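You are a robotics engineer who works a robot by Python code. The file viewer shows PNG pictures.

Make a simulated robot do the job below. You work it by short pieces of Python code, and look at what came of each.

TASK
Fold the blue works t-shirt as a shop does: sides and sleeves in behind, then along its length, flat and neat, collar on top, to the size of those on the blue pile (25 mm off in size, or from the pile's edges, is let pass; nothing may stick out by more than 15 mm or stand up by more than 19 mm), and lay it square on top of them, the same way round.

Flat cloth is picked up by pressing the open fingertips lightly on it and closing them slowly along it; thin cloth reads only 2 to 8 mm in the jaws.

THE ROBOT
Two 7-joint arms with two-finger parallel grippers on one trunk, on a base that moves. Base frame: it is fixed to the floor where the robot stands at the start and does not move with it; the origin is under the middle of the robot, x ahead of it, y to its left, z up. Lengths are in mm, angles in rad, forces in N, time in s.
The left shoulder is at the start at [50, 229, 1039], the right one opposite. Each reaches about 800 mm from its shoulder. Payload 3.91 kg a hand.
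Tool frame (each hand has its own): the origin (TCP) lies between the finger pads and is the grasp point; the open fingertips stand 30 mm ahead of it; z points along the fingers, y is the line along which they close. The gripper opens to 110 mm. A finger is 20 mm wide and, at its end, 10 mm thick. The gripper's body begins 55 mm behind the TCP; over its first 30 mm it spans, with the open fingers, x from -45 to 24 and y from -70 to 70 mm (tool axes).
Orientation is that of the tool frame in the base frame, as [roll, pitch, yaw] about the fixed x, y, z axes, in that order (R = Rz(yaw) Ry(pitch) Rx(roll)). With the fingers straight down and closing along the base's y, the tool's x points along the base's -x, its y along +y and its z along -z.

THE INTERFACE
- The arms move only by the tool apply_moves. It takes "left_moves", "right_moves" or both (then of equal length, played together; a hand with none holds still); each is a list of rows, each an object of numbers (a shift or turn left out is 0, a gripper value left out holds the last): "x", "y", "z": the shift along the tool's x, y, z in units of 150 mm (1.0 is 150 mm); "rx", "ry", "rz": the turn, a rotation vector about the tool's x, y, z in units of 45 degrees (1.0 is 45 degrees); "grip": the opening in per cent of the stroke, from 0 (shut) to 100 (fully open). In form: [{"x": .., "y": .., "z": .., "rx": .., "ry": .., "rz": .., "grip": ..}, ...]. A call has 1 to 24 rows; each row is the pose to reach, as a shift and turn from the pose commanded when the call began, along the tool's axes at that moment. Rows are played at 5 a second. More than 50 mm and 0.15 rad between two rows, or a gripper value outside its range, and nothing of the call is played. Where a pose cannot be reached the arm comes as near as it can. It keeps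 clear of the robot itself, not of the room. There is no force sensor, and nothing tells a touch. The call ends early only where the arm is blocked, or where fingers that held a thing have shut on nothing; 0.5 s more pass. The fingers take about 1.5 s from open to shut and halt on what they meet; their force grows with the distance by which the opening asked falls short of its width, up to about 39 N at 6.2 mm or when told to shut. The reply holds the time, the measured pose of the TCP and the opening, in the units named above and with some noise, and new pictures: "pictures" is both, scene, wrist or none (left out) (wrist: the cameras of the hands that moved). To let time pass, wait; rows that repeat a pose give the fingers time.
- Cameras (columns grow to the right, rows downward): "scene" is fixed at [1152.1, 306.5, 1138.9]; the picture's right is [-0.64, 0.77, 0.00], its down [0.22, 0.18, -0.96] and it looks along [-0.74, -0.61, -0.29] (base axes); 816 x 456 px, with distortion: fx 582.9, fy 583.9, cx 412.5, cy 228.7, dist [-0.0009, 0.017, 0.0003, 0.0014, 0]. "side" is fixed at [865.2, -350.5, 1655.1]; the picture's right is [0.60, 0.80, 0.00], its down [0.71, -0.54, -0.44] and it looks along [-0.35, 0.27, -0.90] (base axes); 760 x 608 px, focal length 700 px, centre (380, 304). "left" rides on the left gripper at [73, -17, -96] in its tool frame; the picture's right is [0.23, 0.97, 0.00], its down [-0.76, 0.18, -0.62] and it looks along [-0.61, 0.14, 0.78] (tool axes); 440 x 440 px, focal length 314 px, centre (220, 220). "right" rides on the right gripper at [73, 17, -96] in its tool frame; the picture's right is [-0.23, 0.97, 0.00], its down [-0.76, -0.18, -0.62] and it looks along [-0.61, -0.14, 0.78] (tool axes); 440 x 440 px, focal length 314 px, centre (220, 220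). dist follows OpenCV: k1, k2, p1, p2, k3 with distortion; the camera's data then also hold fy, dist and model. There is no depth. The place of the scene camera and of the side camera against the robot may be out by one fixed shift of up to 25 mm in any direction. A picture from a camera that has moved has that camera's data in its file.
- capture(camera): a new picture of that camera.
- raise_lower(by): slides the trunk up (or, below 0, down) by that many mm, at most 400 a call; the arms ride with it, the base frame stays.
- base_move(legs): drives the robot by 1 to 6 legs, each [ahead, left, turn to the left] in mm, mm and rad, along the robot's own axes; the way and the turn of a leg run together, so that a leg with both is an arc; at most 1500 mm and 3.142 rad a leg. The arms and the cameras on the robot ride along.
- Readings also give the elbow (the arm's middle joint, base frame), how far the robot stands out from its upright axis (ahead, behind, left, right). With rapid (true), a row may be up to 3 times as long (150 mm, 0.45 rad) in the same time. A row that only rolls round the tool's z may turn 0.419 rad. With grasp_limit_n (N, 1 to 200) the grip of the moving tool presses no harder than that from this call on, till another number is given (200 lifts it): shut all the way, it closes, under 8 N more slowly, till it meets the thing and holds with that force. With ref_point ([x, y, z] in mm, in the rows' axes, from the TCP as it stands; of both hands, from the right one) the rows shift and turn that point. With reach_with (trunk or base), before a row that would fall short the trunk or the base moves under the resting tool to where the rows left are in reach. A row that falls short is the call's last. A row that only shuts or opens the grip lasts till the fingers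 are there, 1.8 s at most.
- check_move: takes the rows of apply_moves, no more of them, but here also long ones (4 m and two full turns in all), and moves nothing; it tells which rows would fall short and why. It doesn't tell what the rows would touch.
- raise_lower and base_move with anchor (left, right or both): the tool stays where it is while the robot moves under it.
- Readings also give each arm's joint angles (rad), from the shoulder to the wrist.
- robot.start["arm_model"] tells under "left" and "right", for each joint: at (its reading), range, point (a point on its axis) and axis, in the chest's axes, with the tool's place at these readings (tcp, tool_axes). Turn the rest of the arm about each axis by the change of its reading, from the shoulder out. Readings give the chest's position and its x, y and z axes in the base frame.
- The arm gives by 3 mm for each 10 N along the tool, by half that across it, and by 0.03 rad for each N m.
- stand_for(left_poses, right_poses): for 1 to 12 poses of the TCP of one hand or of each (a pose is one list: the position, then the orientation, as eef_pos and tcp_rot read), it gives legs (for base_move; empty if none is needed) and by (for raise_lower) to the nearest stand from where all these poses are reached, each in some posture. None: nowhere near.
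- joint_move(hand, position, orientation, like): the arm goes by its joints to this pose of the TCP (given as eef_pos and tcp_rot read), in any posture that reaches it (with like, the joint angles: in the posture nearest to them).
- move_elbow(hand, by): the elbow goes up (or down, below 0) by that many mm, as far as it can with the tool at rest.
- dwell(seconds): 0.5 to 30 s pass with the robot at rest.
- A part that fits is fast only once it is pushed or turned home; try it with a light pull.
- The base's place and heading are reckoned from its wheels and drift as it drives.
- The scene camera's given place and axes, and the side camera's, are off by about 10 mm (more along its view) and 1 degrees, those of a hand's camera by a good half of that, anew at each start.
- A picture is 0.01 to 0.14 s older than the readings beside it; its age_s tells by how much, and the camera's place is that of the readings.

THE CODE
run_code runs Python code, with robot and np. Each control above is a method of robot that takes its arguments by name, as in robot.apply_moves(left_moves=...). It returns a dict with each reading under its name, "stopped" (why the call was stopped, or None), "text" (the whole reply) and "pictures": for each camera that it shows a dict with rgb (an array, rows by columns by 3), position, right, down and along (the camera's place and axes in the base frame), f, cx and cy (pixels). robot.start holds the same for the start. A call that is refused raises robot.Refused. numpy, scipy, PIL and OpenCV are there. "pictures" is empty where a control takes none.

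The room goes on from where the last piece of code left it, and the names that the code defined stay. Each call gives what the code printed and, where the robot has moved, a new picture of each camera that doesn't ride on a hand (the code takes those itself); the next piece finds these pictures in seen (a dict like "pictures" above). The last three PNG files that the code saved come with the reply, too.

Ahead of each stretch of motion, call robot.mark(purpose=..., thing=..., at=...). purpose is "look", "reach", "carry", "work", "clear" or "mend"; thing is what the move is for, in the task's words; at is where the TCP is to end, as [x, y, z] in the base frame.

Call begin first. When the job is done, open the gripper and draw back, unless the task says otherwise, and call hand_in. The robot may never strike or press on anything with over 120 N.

Request:
begin()

```text
The code runs in /workdir/runs/start0.
t: 0.0
left_eef_pos: [443.6, 74.7, 1095.5]
left_tcp_rot: [3.14, 0.002, 3.14]
left_grip_width: 110.0
left_joint angles: [2.295, 0.354, -1.817, 1.417, -0.911, 1.709, -2.121]
left_elbow: [276.0, 319.1, 1232.1]
right_eef_pos: [384.0, -288.4, 1082.9]
right_tcp_rot: [3.131, 0.0, 3.14]
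right_grip_width: 110.0
right_joint angles: [-0.279, 2.335, 0.628, 1.792, -0.799, 1.599, -2.55]
right_elbow: [126.9, -444.1, 1249.1]
trunk travel left (down, up): [-259.0, 244.0]
robot x, y, heading: [-0.9, 2.4, -0.001]
stands out: [490.0, 300.0, 390.0, 520.0]
chest position: [-0.2, -0.0, 1038.8]
chest axes: [[1.0, 0.0, 0.0], [0.0, 1.0, 0.0], [0.0, 0.0, 1.0]]
at 0 s; pictures: scene, side
```

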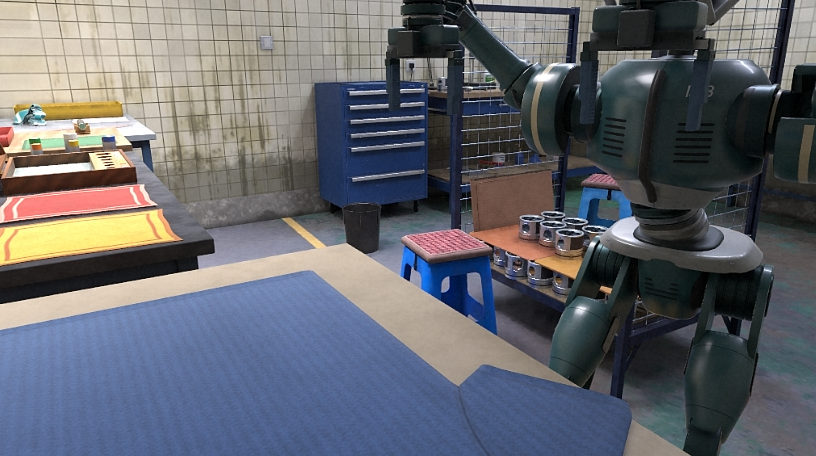

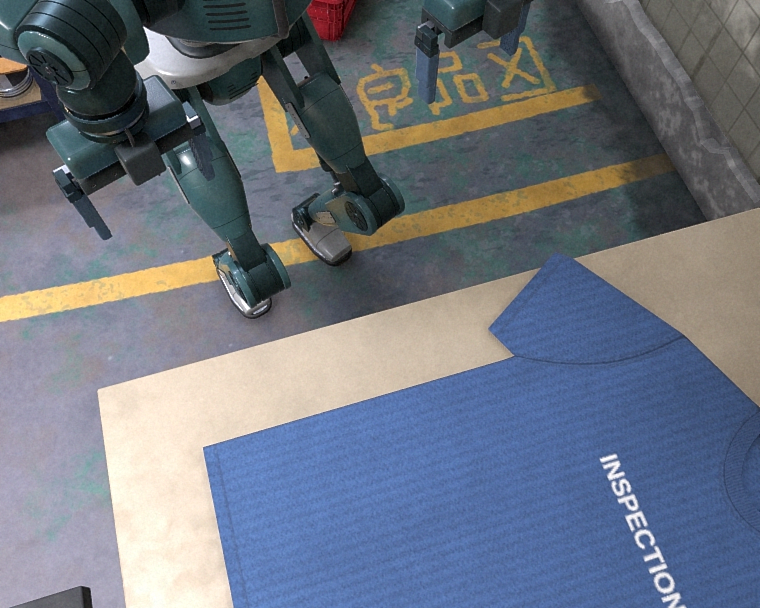

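```python
from PIL import Image
import json
print(robot.start.keys())
for k,v in robot.start.items():
    if k not in('pictures','text'): print(k, v)
for c in ['left','right']:
    r=robot.capture(camera=c)
    p=r['pictures'][c]
    print({k:v for k,v in p.items() if k!='rgb'})
    Image.fromarray(p['rgb']).resize((880,880),Image.LANCZOS).save(c+'0.png')
for c,p in robot.start['pictures'].items():
    print(c,{k:v for k,v in p.items() if k!='rgb'})
```

```text
dict_keys(['stopped', 'text', 't', 'left_eef_pos', 'left_tcp_rot', 'left_grip_width', 'left_joint angles', 'left_elbow', 'right_eef_pos', 'right_tcp_rot', 'right_grip_width', 'right_joint angles', 'right_elbow', 'trunk travel left (down, up)', 'robot x, y, heading', 'stands out', 'chest position', 'chest axes', 'pictures', 'arm_model'])
stopped None
t 0.0
left_eef_pos [443.6, 74.7, 1095.5]
left_tcp_rot [3.14, 0.002, 3.14]
left_grip_width 110.0
left_joint angles [2.295, 0.354, -1.817, 1.417, -0.911, 1.709, -2.121]
left_elbow [276.0, 319.1, 1232.1]
right_eef_pos [384.0, -288.4, 1082.9]
right_tcp_rot [3.131, 0.0, 3.14]
right_grip_width 110.0
right_joint angles [-0.279, 2.335, 0.628, 1.792, -0.799, 1.599, -2.55]
right_elbow [126.9, -444.1, 1249.1]
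trunk travel left (down, up) [-259.0, 244.0]
robot x, y, heading [-0.9, 2.4, -0.001]
stands out [490.0, 300.0, 390.0, 520.0]
chest position [-0.2, -0.0, 1038.8]
chest axes [[1.0, 0.0, 0.0], [0.0, 1.0, 0.0], [0.0, 0.0, 1.0]]
arm_model {'left': {'at': [2.29598, 0.355, -1.81619, 1.41686, -0.91159, 1.7078, -2.12023], 'range': [[-1.15192, 2.96706], [-0.40143, 2.56563], [-2.56563, 2.56563], [0.03491, 2.51327], [-2.86234, 2.86234], [-2.00713, 2.00713], [-3.00197, 3.00197]], 'point': [[50.0, 164.6, 0.0], [50.0, 229.0, 0.0], [115.3, 261.3, 57.8], [275.8, 318.5, 193.6], [338.0, 247.0, 218.9], [443.3, 74.5, 246.8], [443.3, 74.6, 191.8]], 'axis': [[0.0, -1.0, 0.0], [-0.6633, 0.0, 0.7484], [-0.7017, -0.3475, -0.6219], [0.5802, 0.2278, -0.782], [-0.5161, 0.8455, -0.1366], [0.8534, 0.5212, 0.0018], [-0.0015, -0.001, 1.0]], 'slides': [False, False, False, False, False, False, False], 'tcp': [443.5, 74.7, 56.8], 'tool_axes': [[-1.0, 0.0012, -0.0015], [0.0012, 1.0, 0.001], [0.0015, 0.001, -1.0]]}, 'right': {'at': [-0.27873, 2.33595, 0.62779, 1.79176, -0.79971, 1.59907, -2.5501], 'range': [[-1.15192, 2.96706], [-0.40143, 2.56563], [-2.56563, 2.56563], [0.03491, 2.51327], [-2.86234, 2.86234], [-2.00713, 2.00713], [-3.00197, 3.00197]], 'point': [[50.0, -164.6, 0.0], [50.0, -229.0, 0.0], [67.7, -296.1, 61.9], [127.0, -444.5, 210.1], [214.4, -403.5, 227.2], [383.9, -290.2, 234.2], [383.9, -289.7, 179.2]], 'axis': [[0.0, -1.0, 0.0], [-0.9614, 0.0, 0.2751], [0.1905, -0.7213, 0.666], [-0.4042, 0.5606, 0.7228], [0.8311, 0.555, 0.0343], [-0.5556, 0.8314, 0.0087], [0.0002, 0.0106, -0.9999]], 'slides': [False, False, False, False, False, False, False], 'tcp': [384.0, -288.2, 44.3], 'tool_axes': [[-1.0, 0.0024, -0.0002], [0.0024, 0.9999, 0.0106], [0.0002, 0.0106, -0.9999]]}}
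{'position': array([ 370.1,   58.6, 1191.9]), 'right': array([-2.252e-01,  9.743e-01,  6.000e-04]), 'down': array([0.7609, 0.1755, 0.6247]), 'along': array([ 0.6086,  0.1411, -0.7808]), 'f': 314.3, 'cx': 220.0, 'cy': 220.0, 'age_s': 0.02}
{'position': array([ 312.4, -272.6, 1178.1]), 'right': array([0.2301, 0.9731, 0.0105]), 'down': array([ 0.7608, -0.1866,  0.6215]), 'along': array([ 0.6069, -0.1351, -0.7833]), 'f': 314.3, 'cx': 220.0, 'cy': 220.0, 'age_s': 0.053}
scene {'position': array([1152.1,  306.5, 1138.9]), 'right': array([-0.6357,  0.7719,  0.    ]), 'down': array([ 0.2203,  0.1814, -0.9584]), 'along': array([-0.7398, -0.6093, -0.2853]), 'f': 582.9, 'cx': 412.5, 'cy': 228.7, 'fy': 583.9, 'dist': array([-0.0009,  0.017 ,  0.0003,  0.0014,  0.    ]), 'model': 'radial', 'age_s': 0.047}
right {'position': array([ 312.4, -272.6, 1178.1]), 'right': array([0.2301, 0.9731, 0.0105]), 'down': array([ 0.7608, -0.1866,  0.6215]), 'along': array([ 0.6069, -0.1351, -0.7833]), 'f': 314.3, 'cx': 220.0, 'cy': 220.0, 'age_s': 0.053}
left {'position': array([ 370.1,   58.6, 1191.9]), 'right': array([-2.252e-01,  9.743e-01,  6.000e-04]), 'down': array([0.7609, 0.1755, 0.6247]), 'along': array([ 0.6086,  0.1411, -0.7808]), 'f': 314.3, 'cx': 220.0, 'cy': 220.0, 'age_s': 0.02}
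side {'position': array([ 865.2, -350.5, 1655.1]), 'right': array([0.6045, 0.7966, 0.    ]), 'down': array([ 0.7137, -0.5416, -0.4442]), 'along': array([-0.3538,  0.2685, -0.8959]), 'f': 700.0, 'cx': 380.0, 'cy': 304.0, 'age_s': 0.044}
at 0 s; pictures: left0.png, right0.png
```

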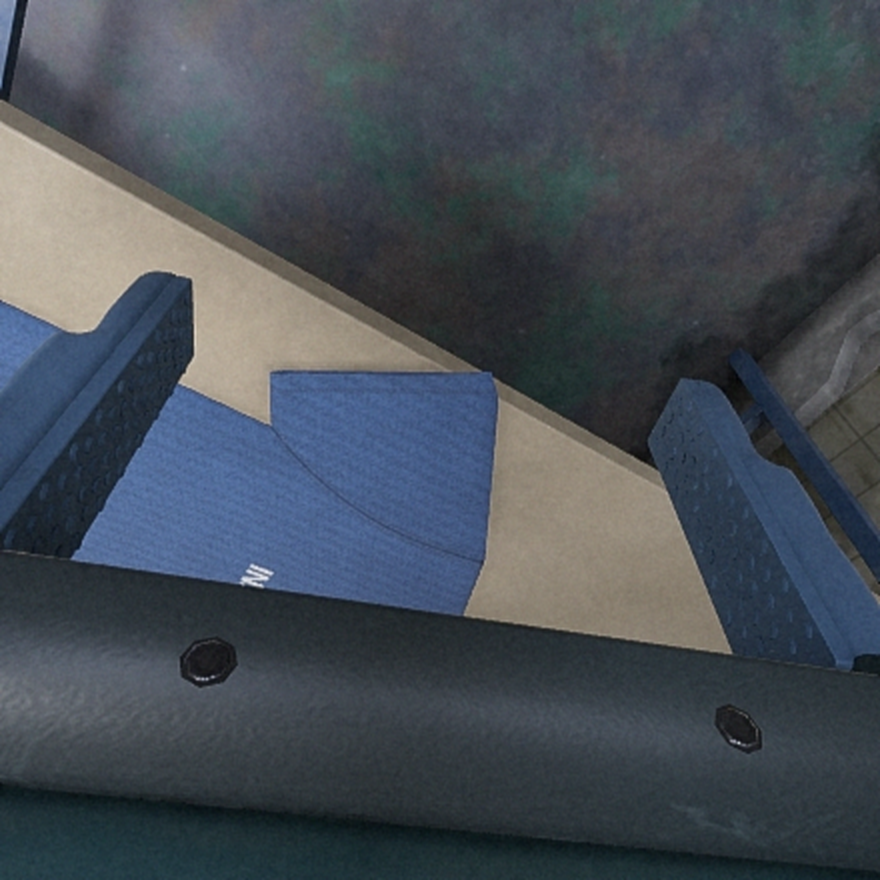

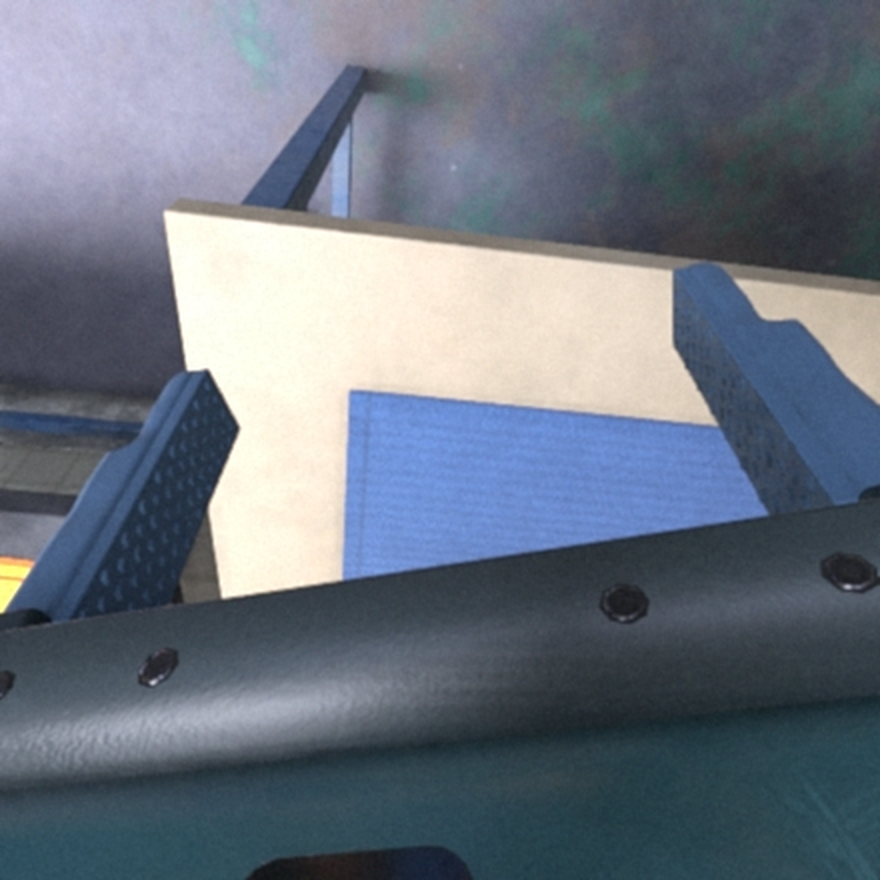

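```python
import cv2
from scipy.spatial.transform import Rotation as Rot
np.set_printoptions(precision=1,suppress=True,linewidth=150)
def ray(p,u,v):
    x=(u-p['cx'])/p['f']; y=(v-p['cy'])/p.get('fy',p['f'])
    if 'dist' in p:
        K=np.array([[p['f'],0,p['cx']],[0,p['fy'],p['cy']],[0,0,1]])
        x,y=cv2.undistortPoints(np.array([[[u,v]]],float),K,np.array(p['dist']))[0,0]
    d=p['along']+x*p['right']+y*p['down']
    return np.array(p['position'],float),d/np.linalg.norm(d)
def tri(obs):
    A=np.zeros((3,3));b=np.zeros(3);rs=[]
    for p,u,v in obs:
        o,d=ray(p,u,v);M=np.eye(3)-np.outer(d,d);A+=M;b+=M@o;rs.append((o,d))
    X=np.linalg.solve(A,b)
    return X,[round(float(np.linalg.norm(np.cross(X-o,d))),1) for o,d in rs]
def onz(p,u,v,z):
    o,d=ray(p,u,v);return o+d*(z-o[2])/d[2]
def proj(p,X):
    X=np.atleast_2d(X)-p['position']
    x=X@p['right']/(X@p['along']);y=X@p['down']/(X@p['along'])
    if 'dist' in p:
        k1,k2,p1,p2,k3=p['dist'];r2=x*x+y*y;s=1+k1*r2+k2*r2*r2
        x,y=x*s+2*p1*x*y+p2*(r2+2*x*x),y*s+p1*(r2+2*y*y)+2*p2*x*y
    return np.stack([p['cx']+p['f']*x,p['cy']+p.get('fy',p['f'])*y],-1)
P0=robot.start['pictures']
sc,sd,L,R=P0['scene'],P0['side'],P0['left'],P0['right']
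pts={'tabcorner':[(sd,98,390),(sc,347,243),(R,82.5,105.5)],
'hem':[(sd,203,447),(sc,311,270),(R,175,195.5)],
'slv_low':[(sd,488,328),(sc,483,364),(L,135.5,186)],
'armpit':[(sd,514,356),(sc,458,387),(L,136,213)],
'shoulder':[(sd,685,336),(L,242.5,280)]}
for k,o in pts.items():
    print(k,*tri(o))
    if len(o)==3:
        print('   ',tri(o[:2]),tri(o[1:]),tri([o[0],o[2]]))
Image.fromarray(sd['rgb']).resize((1520,1216),Image.LANCZOS).save('side0.png')
Image.fromarray(sc['rgb']).resize((1632,912),Image.LANCZOS).save('scene0.png')
```

```text
tabcorner [ 403.9 -462.7  791.6] [4.5, 8.0, 4.4]
    (array([ 409.9, -460.7,  796.8]), [5.3, 5.3]) (array([ 403.8, -466.9,  789.1]), [5.7, 5.7]) (array([ 400.5, -459.9,  789.9]), [1.3, 1.3])
hem [ 553.6 -393.5  796. ] [5.6, 8.7, 4.5]
    (array([ 558.6, -391.4,  801.8]), [6.2, 6.2]) (array([ 554.8, -397.5,  793.7]), [6.0, 6.0]) (array([ 549.8, -390.4,  794.3]), [1.9, 1.9])
slv_low [643.3  -5.2 802.1] [3.7, 2.9, 3.0]
    (array([646.6,  -4.5, 805.7]), [2.0, 2.0]) (array([641.8,  -7.6, 800.5]), [1.8, 1.8]) (array([642.5,  -3.5, 800.7]), [2.9, 2.9])
armpit [695.1  -2.6 798.8] [2.9, 3.3, 2.0]
    (array([697.1,  -2.5, 801.4]), [2.6, 2.6]) (array([695.1,  -4.5, 797.2]), [2.1, 2.1]) (array([693.8,  -1. , 798.5]), [1.7, 1.7])
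shoulder [811.1 204.2 796. ] [0.6, 0.6]
at 0 s; pictures: side0.png, scene0.png
```

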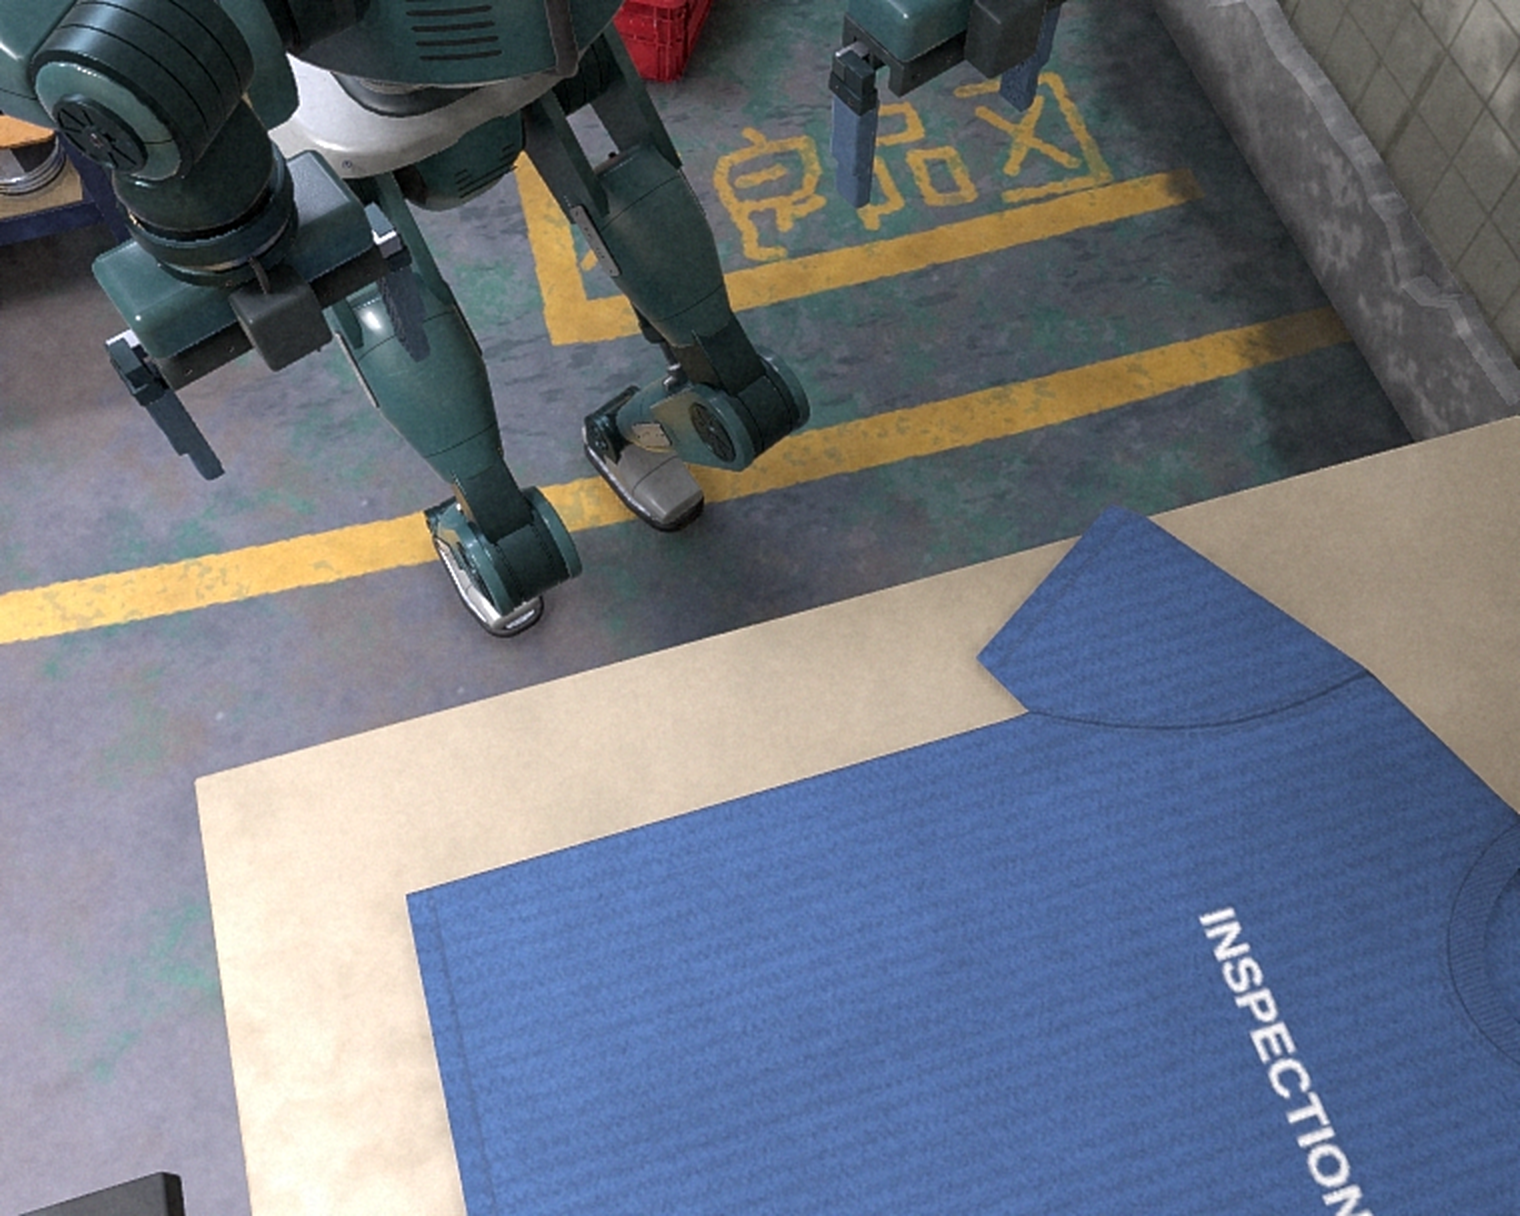

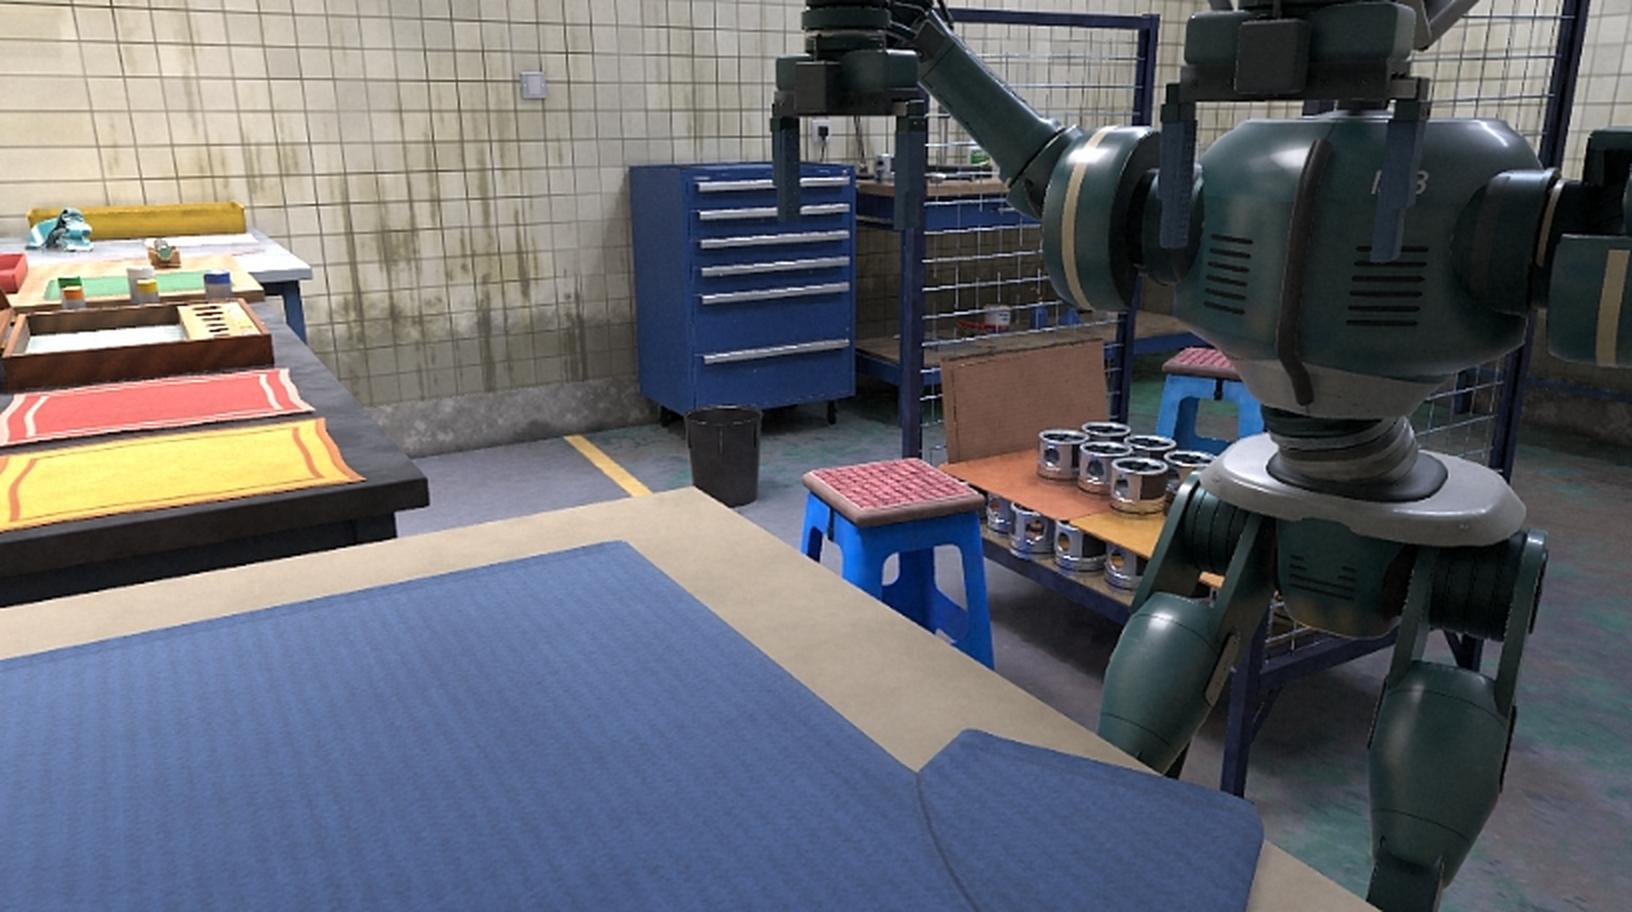

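```python
from scipy.spatial.transform import Slerp
S={'last':robot.start}
def rd(r):
    S['last']=r; return r
def meas(h,r=None):
    r=r or S['last']
    return np.array(r[h+'_eef_pos'],float),Rot.from_euler('xyz',r[h+'_tcp_rot']).as_matrix()
CMD={h:meas(h) for h in('left','right')}
R_DOWN=np.diag([-1.,1,-1])
def Rz(a): return Rot.from_euler('z',a,degrees=True).as_matrix()
def Ry(a): return Rot.from_euler('y',a,degrees=True).as_matrix()
def Rx(a): return Rot.from_euler('x',a,degrees=True).as_matrix()
def ori(yaw=0,tilt=0):
    # tilt>0: fingers lean forward (towards heading yaw)
    return Rz(yaw)@Ry(-tilt)@R_DOWN
def row(h,p,R,g=None):
    p0,R0=CMD[h]
    s=R0.T@(np.array(p)-p0)/150; w=Rot.from_matrix(R0.T@R).as_rotvec()/(np.pi/4)
    d=dict(x=float(s[0]),y=float(s[1]),z=float(s[2]),rx=float(w[0]),ry=float(w[1]),rz=float(w[2]))
    if g is not None: d['grip']=float(g)
    return d
def nsteps(a,b,ds=45,da=0.135):
    return max(1,int(np.ceil(max(np.linalg.norm(np.array(b[0])-a[0])/ds,Rot.from_matrix(a[1].T@b[1]).magnitude()/da))))
def lin(a,b,n):
    sl=Slerp([0,1],Rot.from_matrix([a[1],b[1]]))
    return [(np.array(a[0])+(np.array(b[0])-a[0])*t,sl(t).as_matrix()) for t in np.arange(1,n+1)/n]
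tl=(np.array([470,190,1330.]),ori(12,15)); tr=(np.array([440,-230,1330.]),ori(15,15))
n=max(nsteps(CMD['left'],tl),nsteps(CMD['right'],tr))
pl=lin(CMD['left'],tl,n);pr=lin(CMD['right'],tr,n)
r=robot.check_move(left_moves=[row('left',*q) for q in pl],right_moves=[row('right',*q) for q in pr])
print(n,r['text'])
```

```text
6 right hand would fall short: row 5, 6 (row 5: joint 2, 6 at its end (1 is at the shoulder); short by 22.0 mm and 0.035 rad; another posture of the arm reaches the last pose; with reach_with the robot looks for a place from which the rows are in reach)
at 0 s; pictures: scene, side
```

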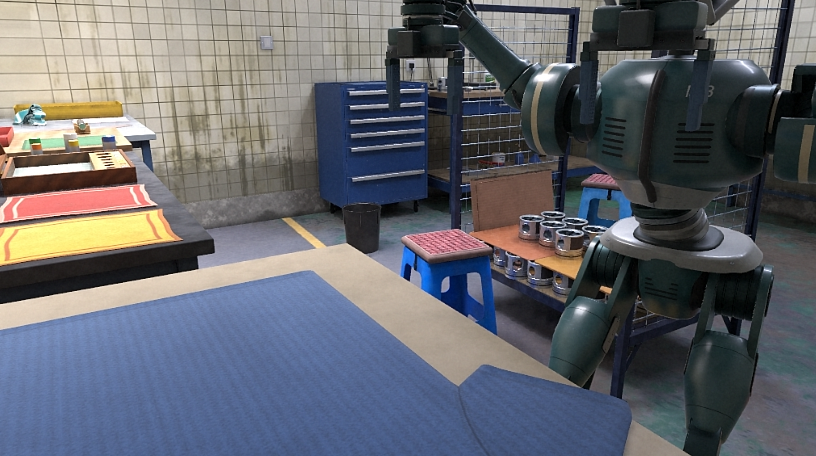

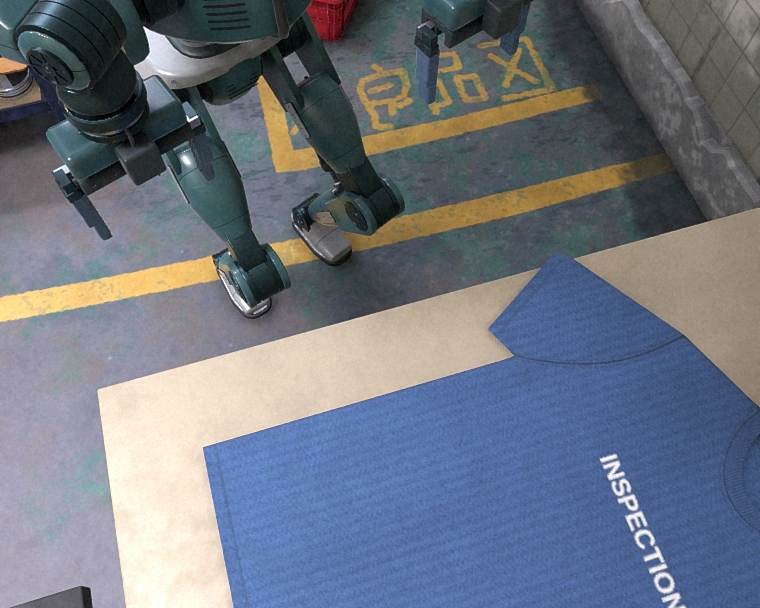

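```python
def play(pl=None,pr=None,gl=None,gr=None,pictures=None,check=False,**kw):
    a={}
    for h,P,G in(('left',pl,gl),('right',pr,gr)):
        if P is None: continue
        if G is None or np.isscalar(G): G=[G]*len(P)
        a[h+'_moves']=[row(h,q[0],q[1],g) for q,g in zip(P,G)]
    if check:
        r=robot.check_move(**a); return r['text']
    if pictures: a['pictures']=pictures
    r=rd(robot.apply_moves(**a,**kw))
    for h,P in(('left',pl),('right',pr)):
        if P is not None: CMD[h]=(np.array(P[-1][0],float),P[-1][1])
    if r['stopped']: print('STOPPED',r['stopped'])
    return r
def status(r=None):
    r=r or S['last']
    for h in('left','right'):
        p,Rm=meas(h,r)
        print(h,p,'err',p-CMD[h][0],'ang',round(Rot.from_matrix(Rm.T@CMD[h][1]).magnitude(),3),'grip',r[h+'_grip_width'],'q',r[h+'_joint angles'],'elb',r[h+'_elbow'])
    print('t',r['t'],'base',r['robot x, y, heading'],'chest',r['chest position'])
tl=(np.array([500,150,1340.]),ori(2,18))
pl=lin(CMD['left'],tl,nsteps(CMD['left'],tl))
c=play(pl,check=True);print(c)
if 'short' not in c or 'no row' in c.lower():
    robot.mark(purpose='look',thing='blue pile and blue works t-shirt',at=list(tl[0]))
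    r=play(pl,pictures='wrist');status()
    L1=r['pictures']['left']
    Image.fromarray(L1['rgb']).rotate(180).resize((1100,1100),Image.LANCZOS).save('l1.png')
```

```text
left hand would fall short: row 6 (row 6: joint 3, 6 at its end (1 is at the shoulder); short by 24.0 mm and 0.017 rad; the last pose is in reach with the trunk moved by 100.0 mm; with reach_with the robot looks for a place from which the rows are in reach)
at 0 s; pictures: scene, side
```

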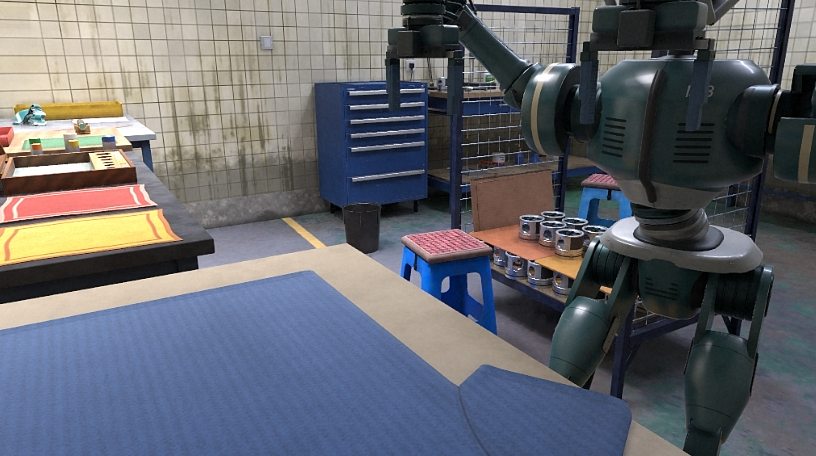

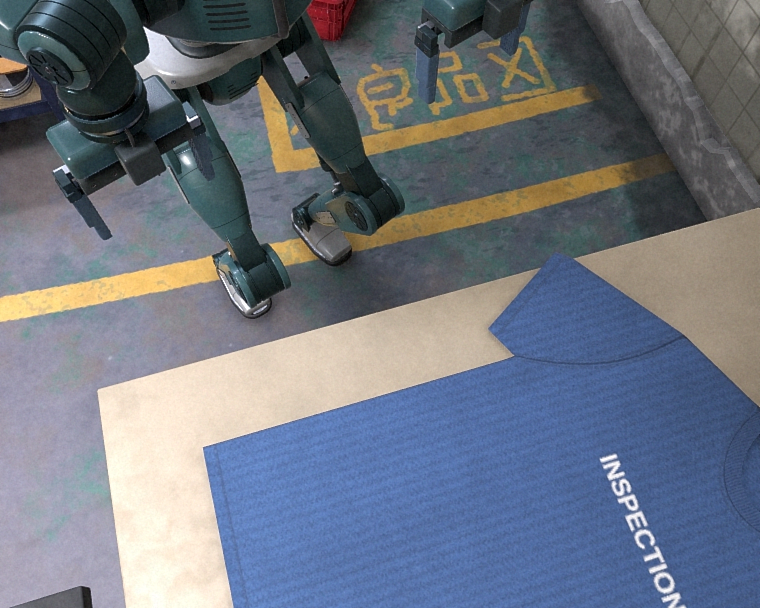

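```python
tl=(np.array([560,130,1280.]),ori(0,24))
pl=lin(CMD['left'],tl,nsteps(CMD['left'],tl))
c=play(pl,check=True);print(c)
if 'fall short' not in c:
    robot.mark(purpose='look',thing='blue pile and blue works t-shirt',at=[float(x) for x in tl[0]])
    r=play(pl,pictures='wrist');status()
    L1=r['pictures']['left']
    Image.fromarray(L1['rgb']).rotate(180).resize((1100,1100),Image.LANCZOS).save('l1.png')
```

```text
every row is in reach
left [ 559.8  130.6 1279.7] err [-0.2  0.6 -0.3] ang 0.005 grip 110.0 q [2.379, -0.003, -1.84, 0.335, -1.185, 1.854, -2.805] elb [268.0, 208.9, 1259.1]
right [ 383.9 -288.1 1083.1] err [-0.1  0.3  0.2] ang 0.0 grip 110.0 q [-0.278, 2.337, 0.628, 1.791, -0.799, 1.6, -2.55] elb [126.9, -444.1, 1249.1]
t 1.8 base [-0.9, 2.4, -0.001] chest [-0.1, 0.2, 1038.2]
at 2 s; pictures: scene, side, l1.png
```

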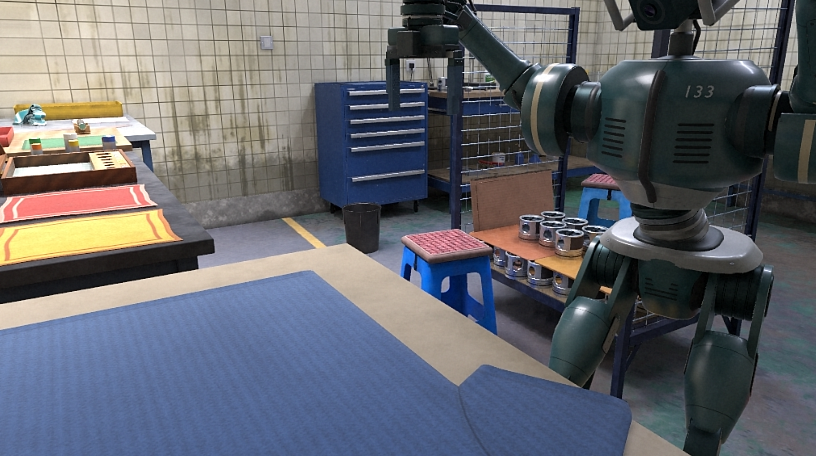

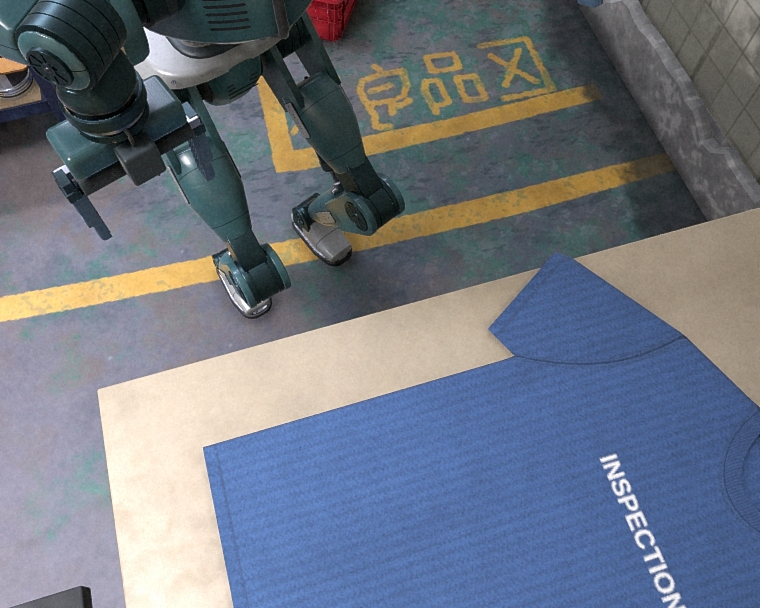

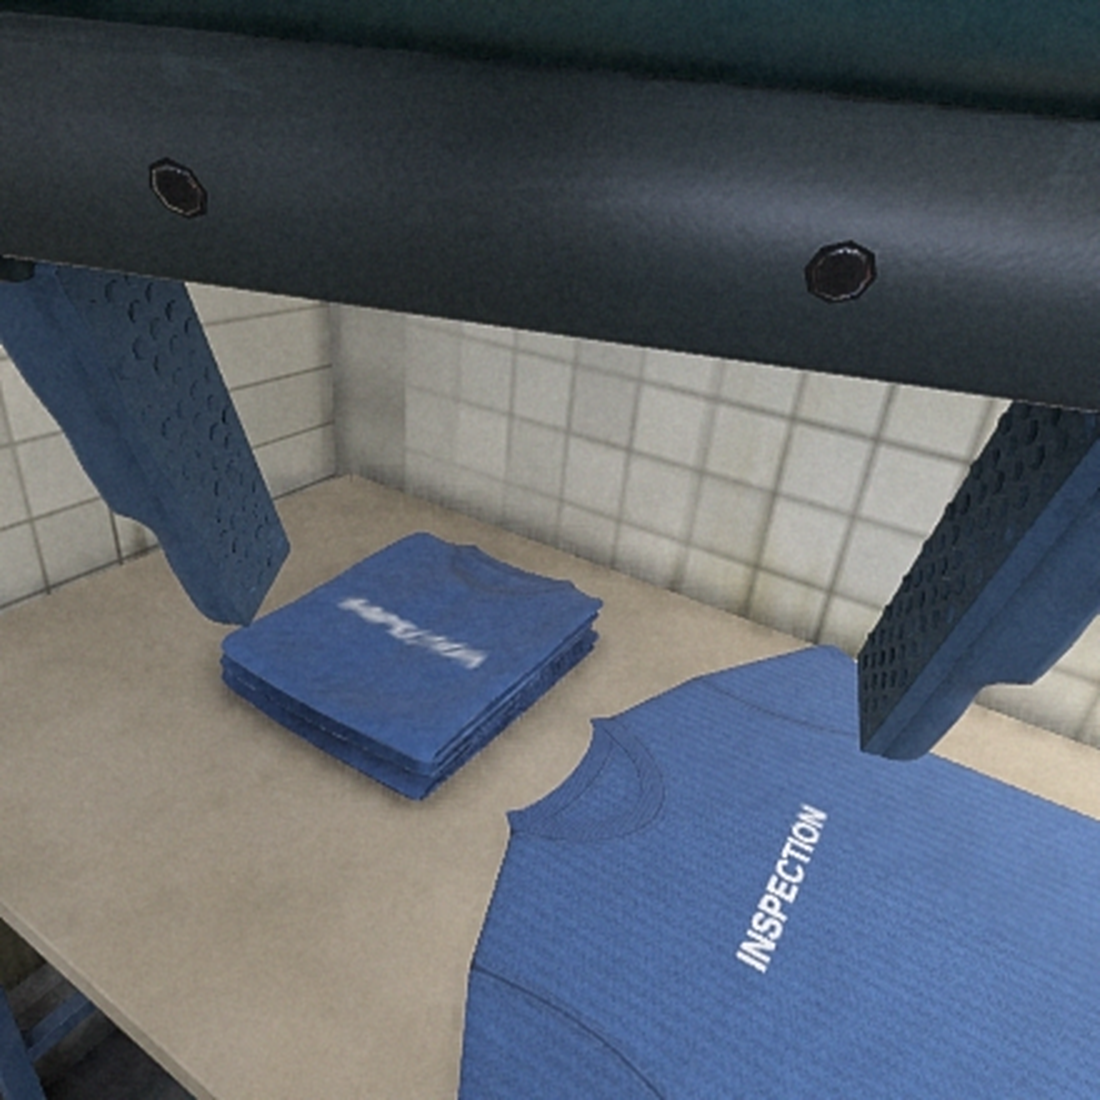

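```python
ZT=796.
a=onz(sd,98,390,ZT);b=onz(sd,759,208.5,ZT);c=onz(sd,124,607,ZT)
print(a,b,c,np.degrees(np.arctan2(*(b-a)[1::-1])),np.degrees(np.arctan2(*(c-a)[1::-1])))
TH=-20.0
O=np.array([402.,-461.,0])
def W(u,v,z=None):
    return O+Rz(TH)@np.array([u,v,ZT if z is None else z],float)
def T(X): return Rz(-TH)@(np.array(X,float)-O)
from PIL import ImageDraw
def top(p,z=None,ur=(-100,950),vr=(-50,1450),s=1.0,grid=100,name=None,marks=()):
    z=ZT if z is None else z
    us=np.arange(ur[1],ur[0],-1/s);vs=np.arange(vr[1],vr[0],-1/s)
    V,U=np.meshgrid(vs,us)
    X=(Rz(TH)@np.stack([U.ravel(),V.ravel(),np.full(U.size,z)])).T+O
    uv=proj(p,X); front=((X-p['position'])@p['along'])>1
    uv[~front]=-10
    im=cv2.remap(p['rgb'],uv[:,0].reshape(U.shape).astype('f4'),uv[:,1].reshape(U.shape).astype('f4'),cv2.INTER_CUBIC)
    I=Image.fromarray(im);d=ImageDraw.Draw(I,'RGBA')
    if grid:
        for u in range(int(np.ceil(ur[0]/grid))*grid,ur[1],grid):
            y=(ur[1]-u)*s;d.line([(0,y),(I.width,y)],fill=(255,255,0,70));d.text((2,y+1),'u%d'%u,fill=(255,255,0,255))
        for v in range(int(np.ceil(vr[0]/grid))*grid,vr[1],grid):
            x=(vr[1]-v)*s;d.line([(x,0),(x,I.height)],fill=(255,255,0,70));d.text((x+2,2),'v%d'%v,fill=(255,255,0,255))
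    for (u,v) in marks:
        x=(vr[1]-v)*s;y=(ur[1]-u)*s;d.ellipse([x-3,y-3,x+3,y+3],outline=(255,0,0,255))
    if name: I.save(name)
    return I
top(L1,name='t1.png');top(seen['side'],name='t2.png');top(seen['scene'],name='t3.png')
```

```text
[ 404.6 -458.   796. ] [737.8 445.2 796. ] [ 655.2 -553.6  796. ] 69.74915709702022 -20.87148493676919
at 2 s; pictures: t1.png, t2.png, t3.png
```

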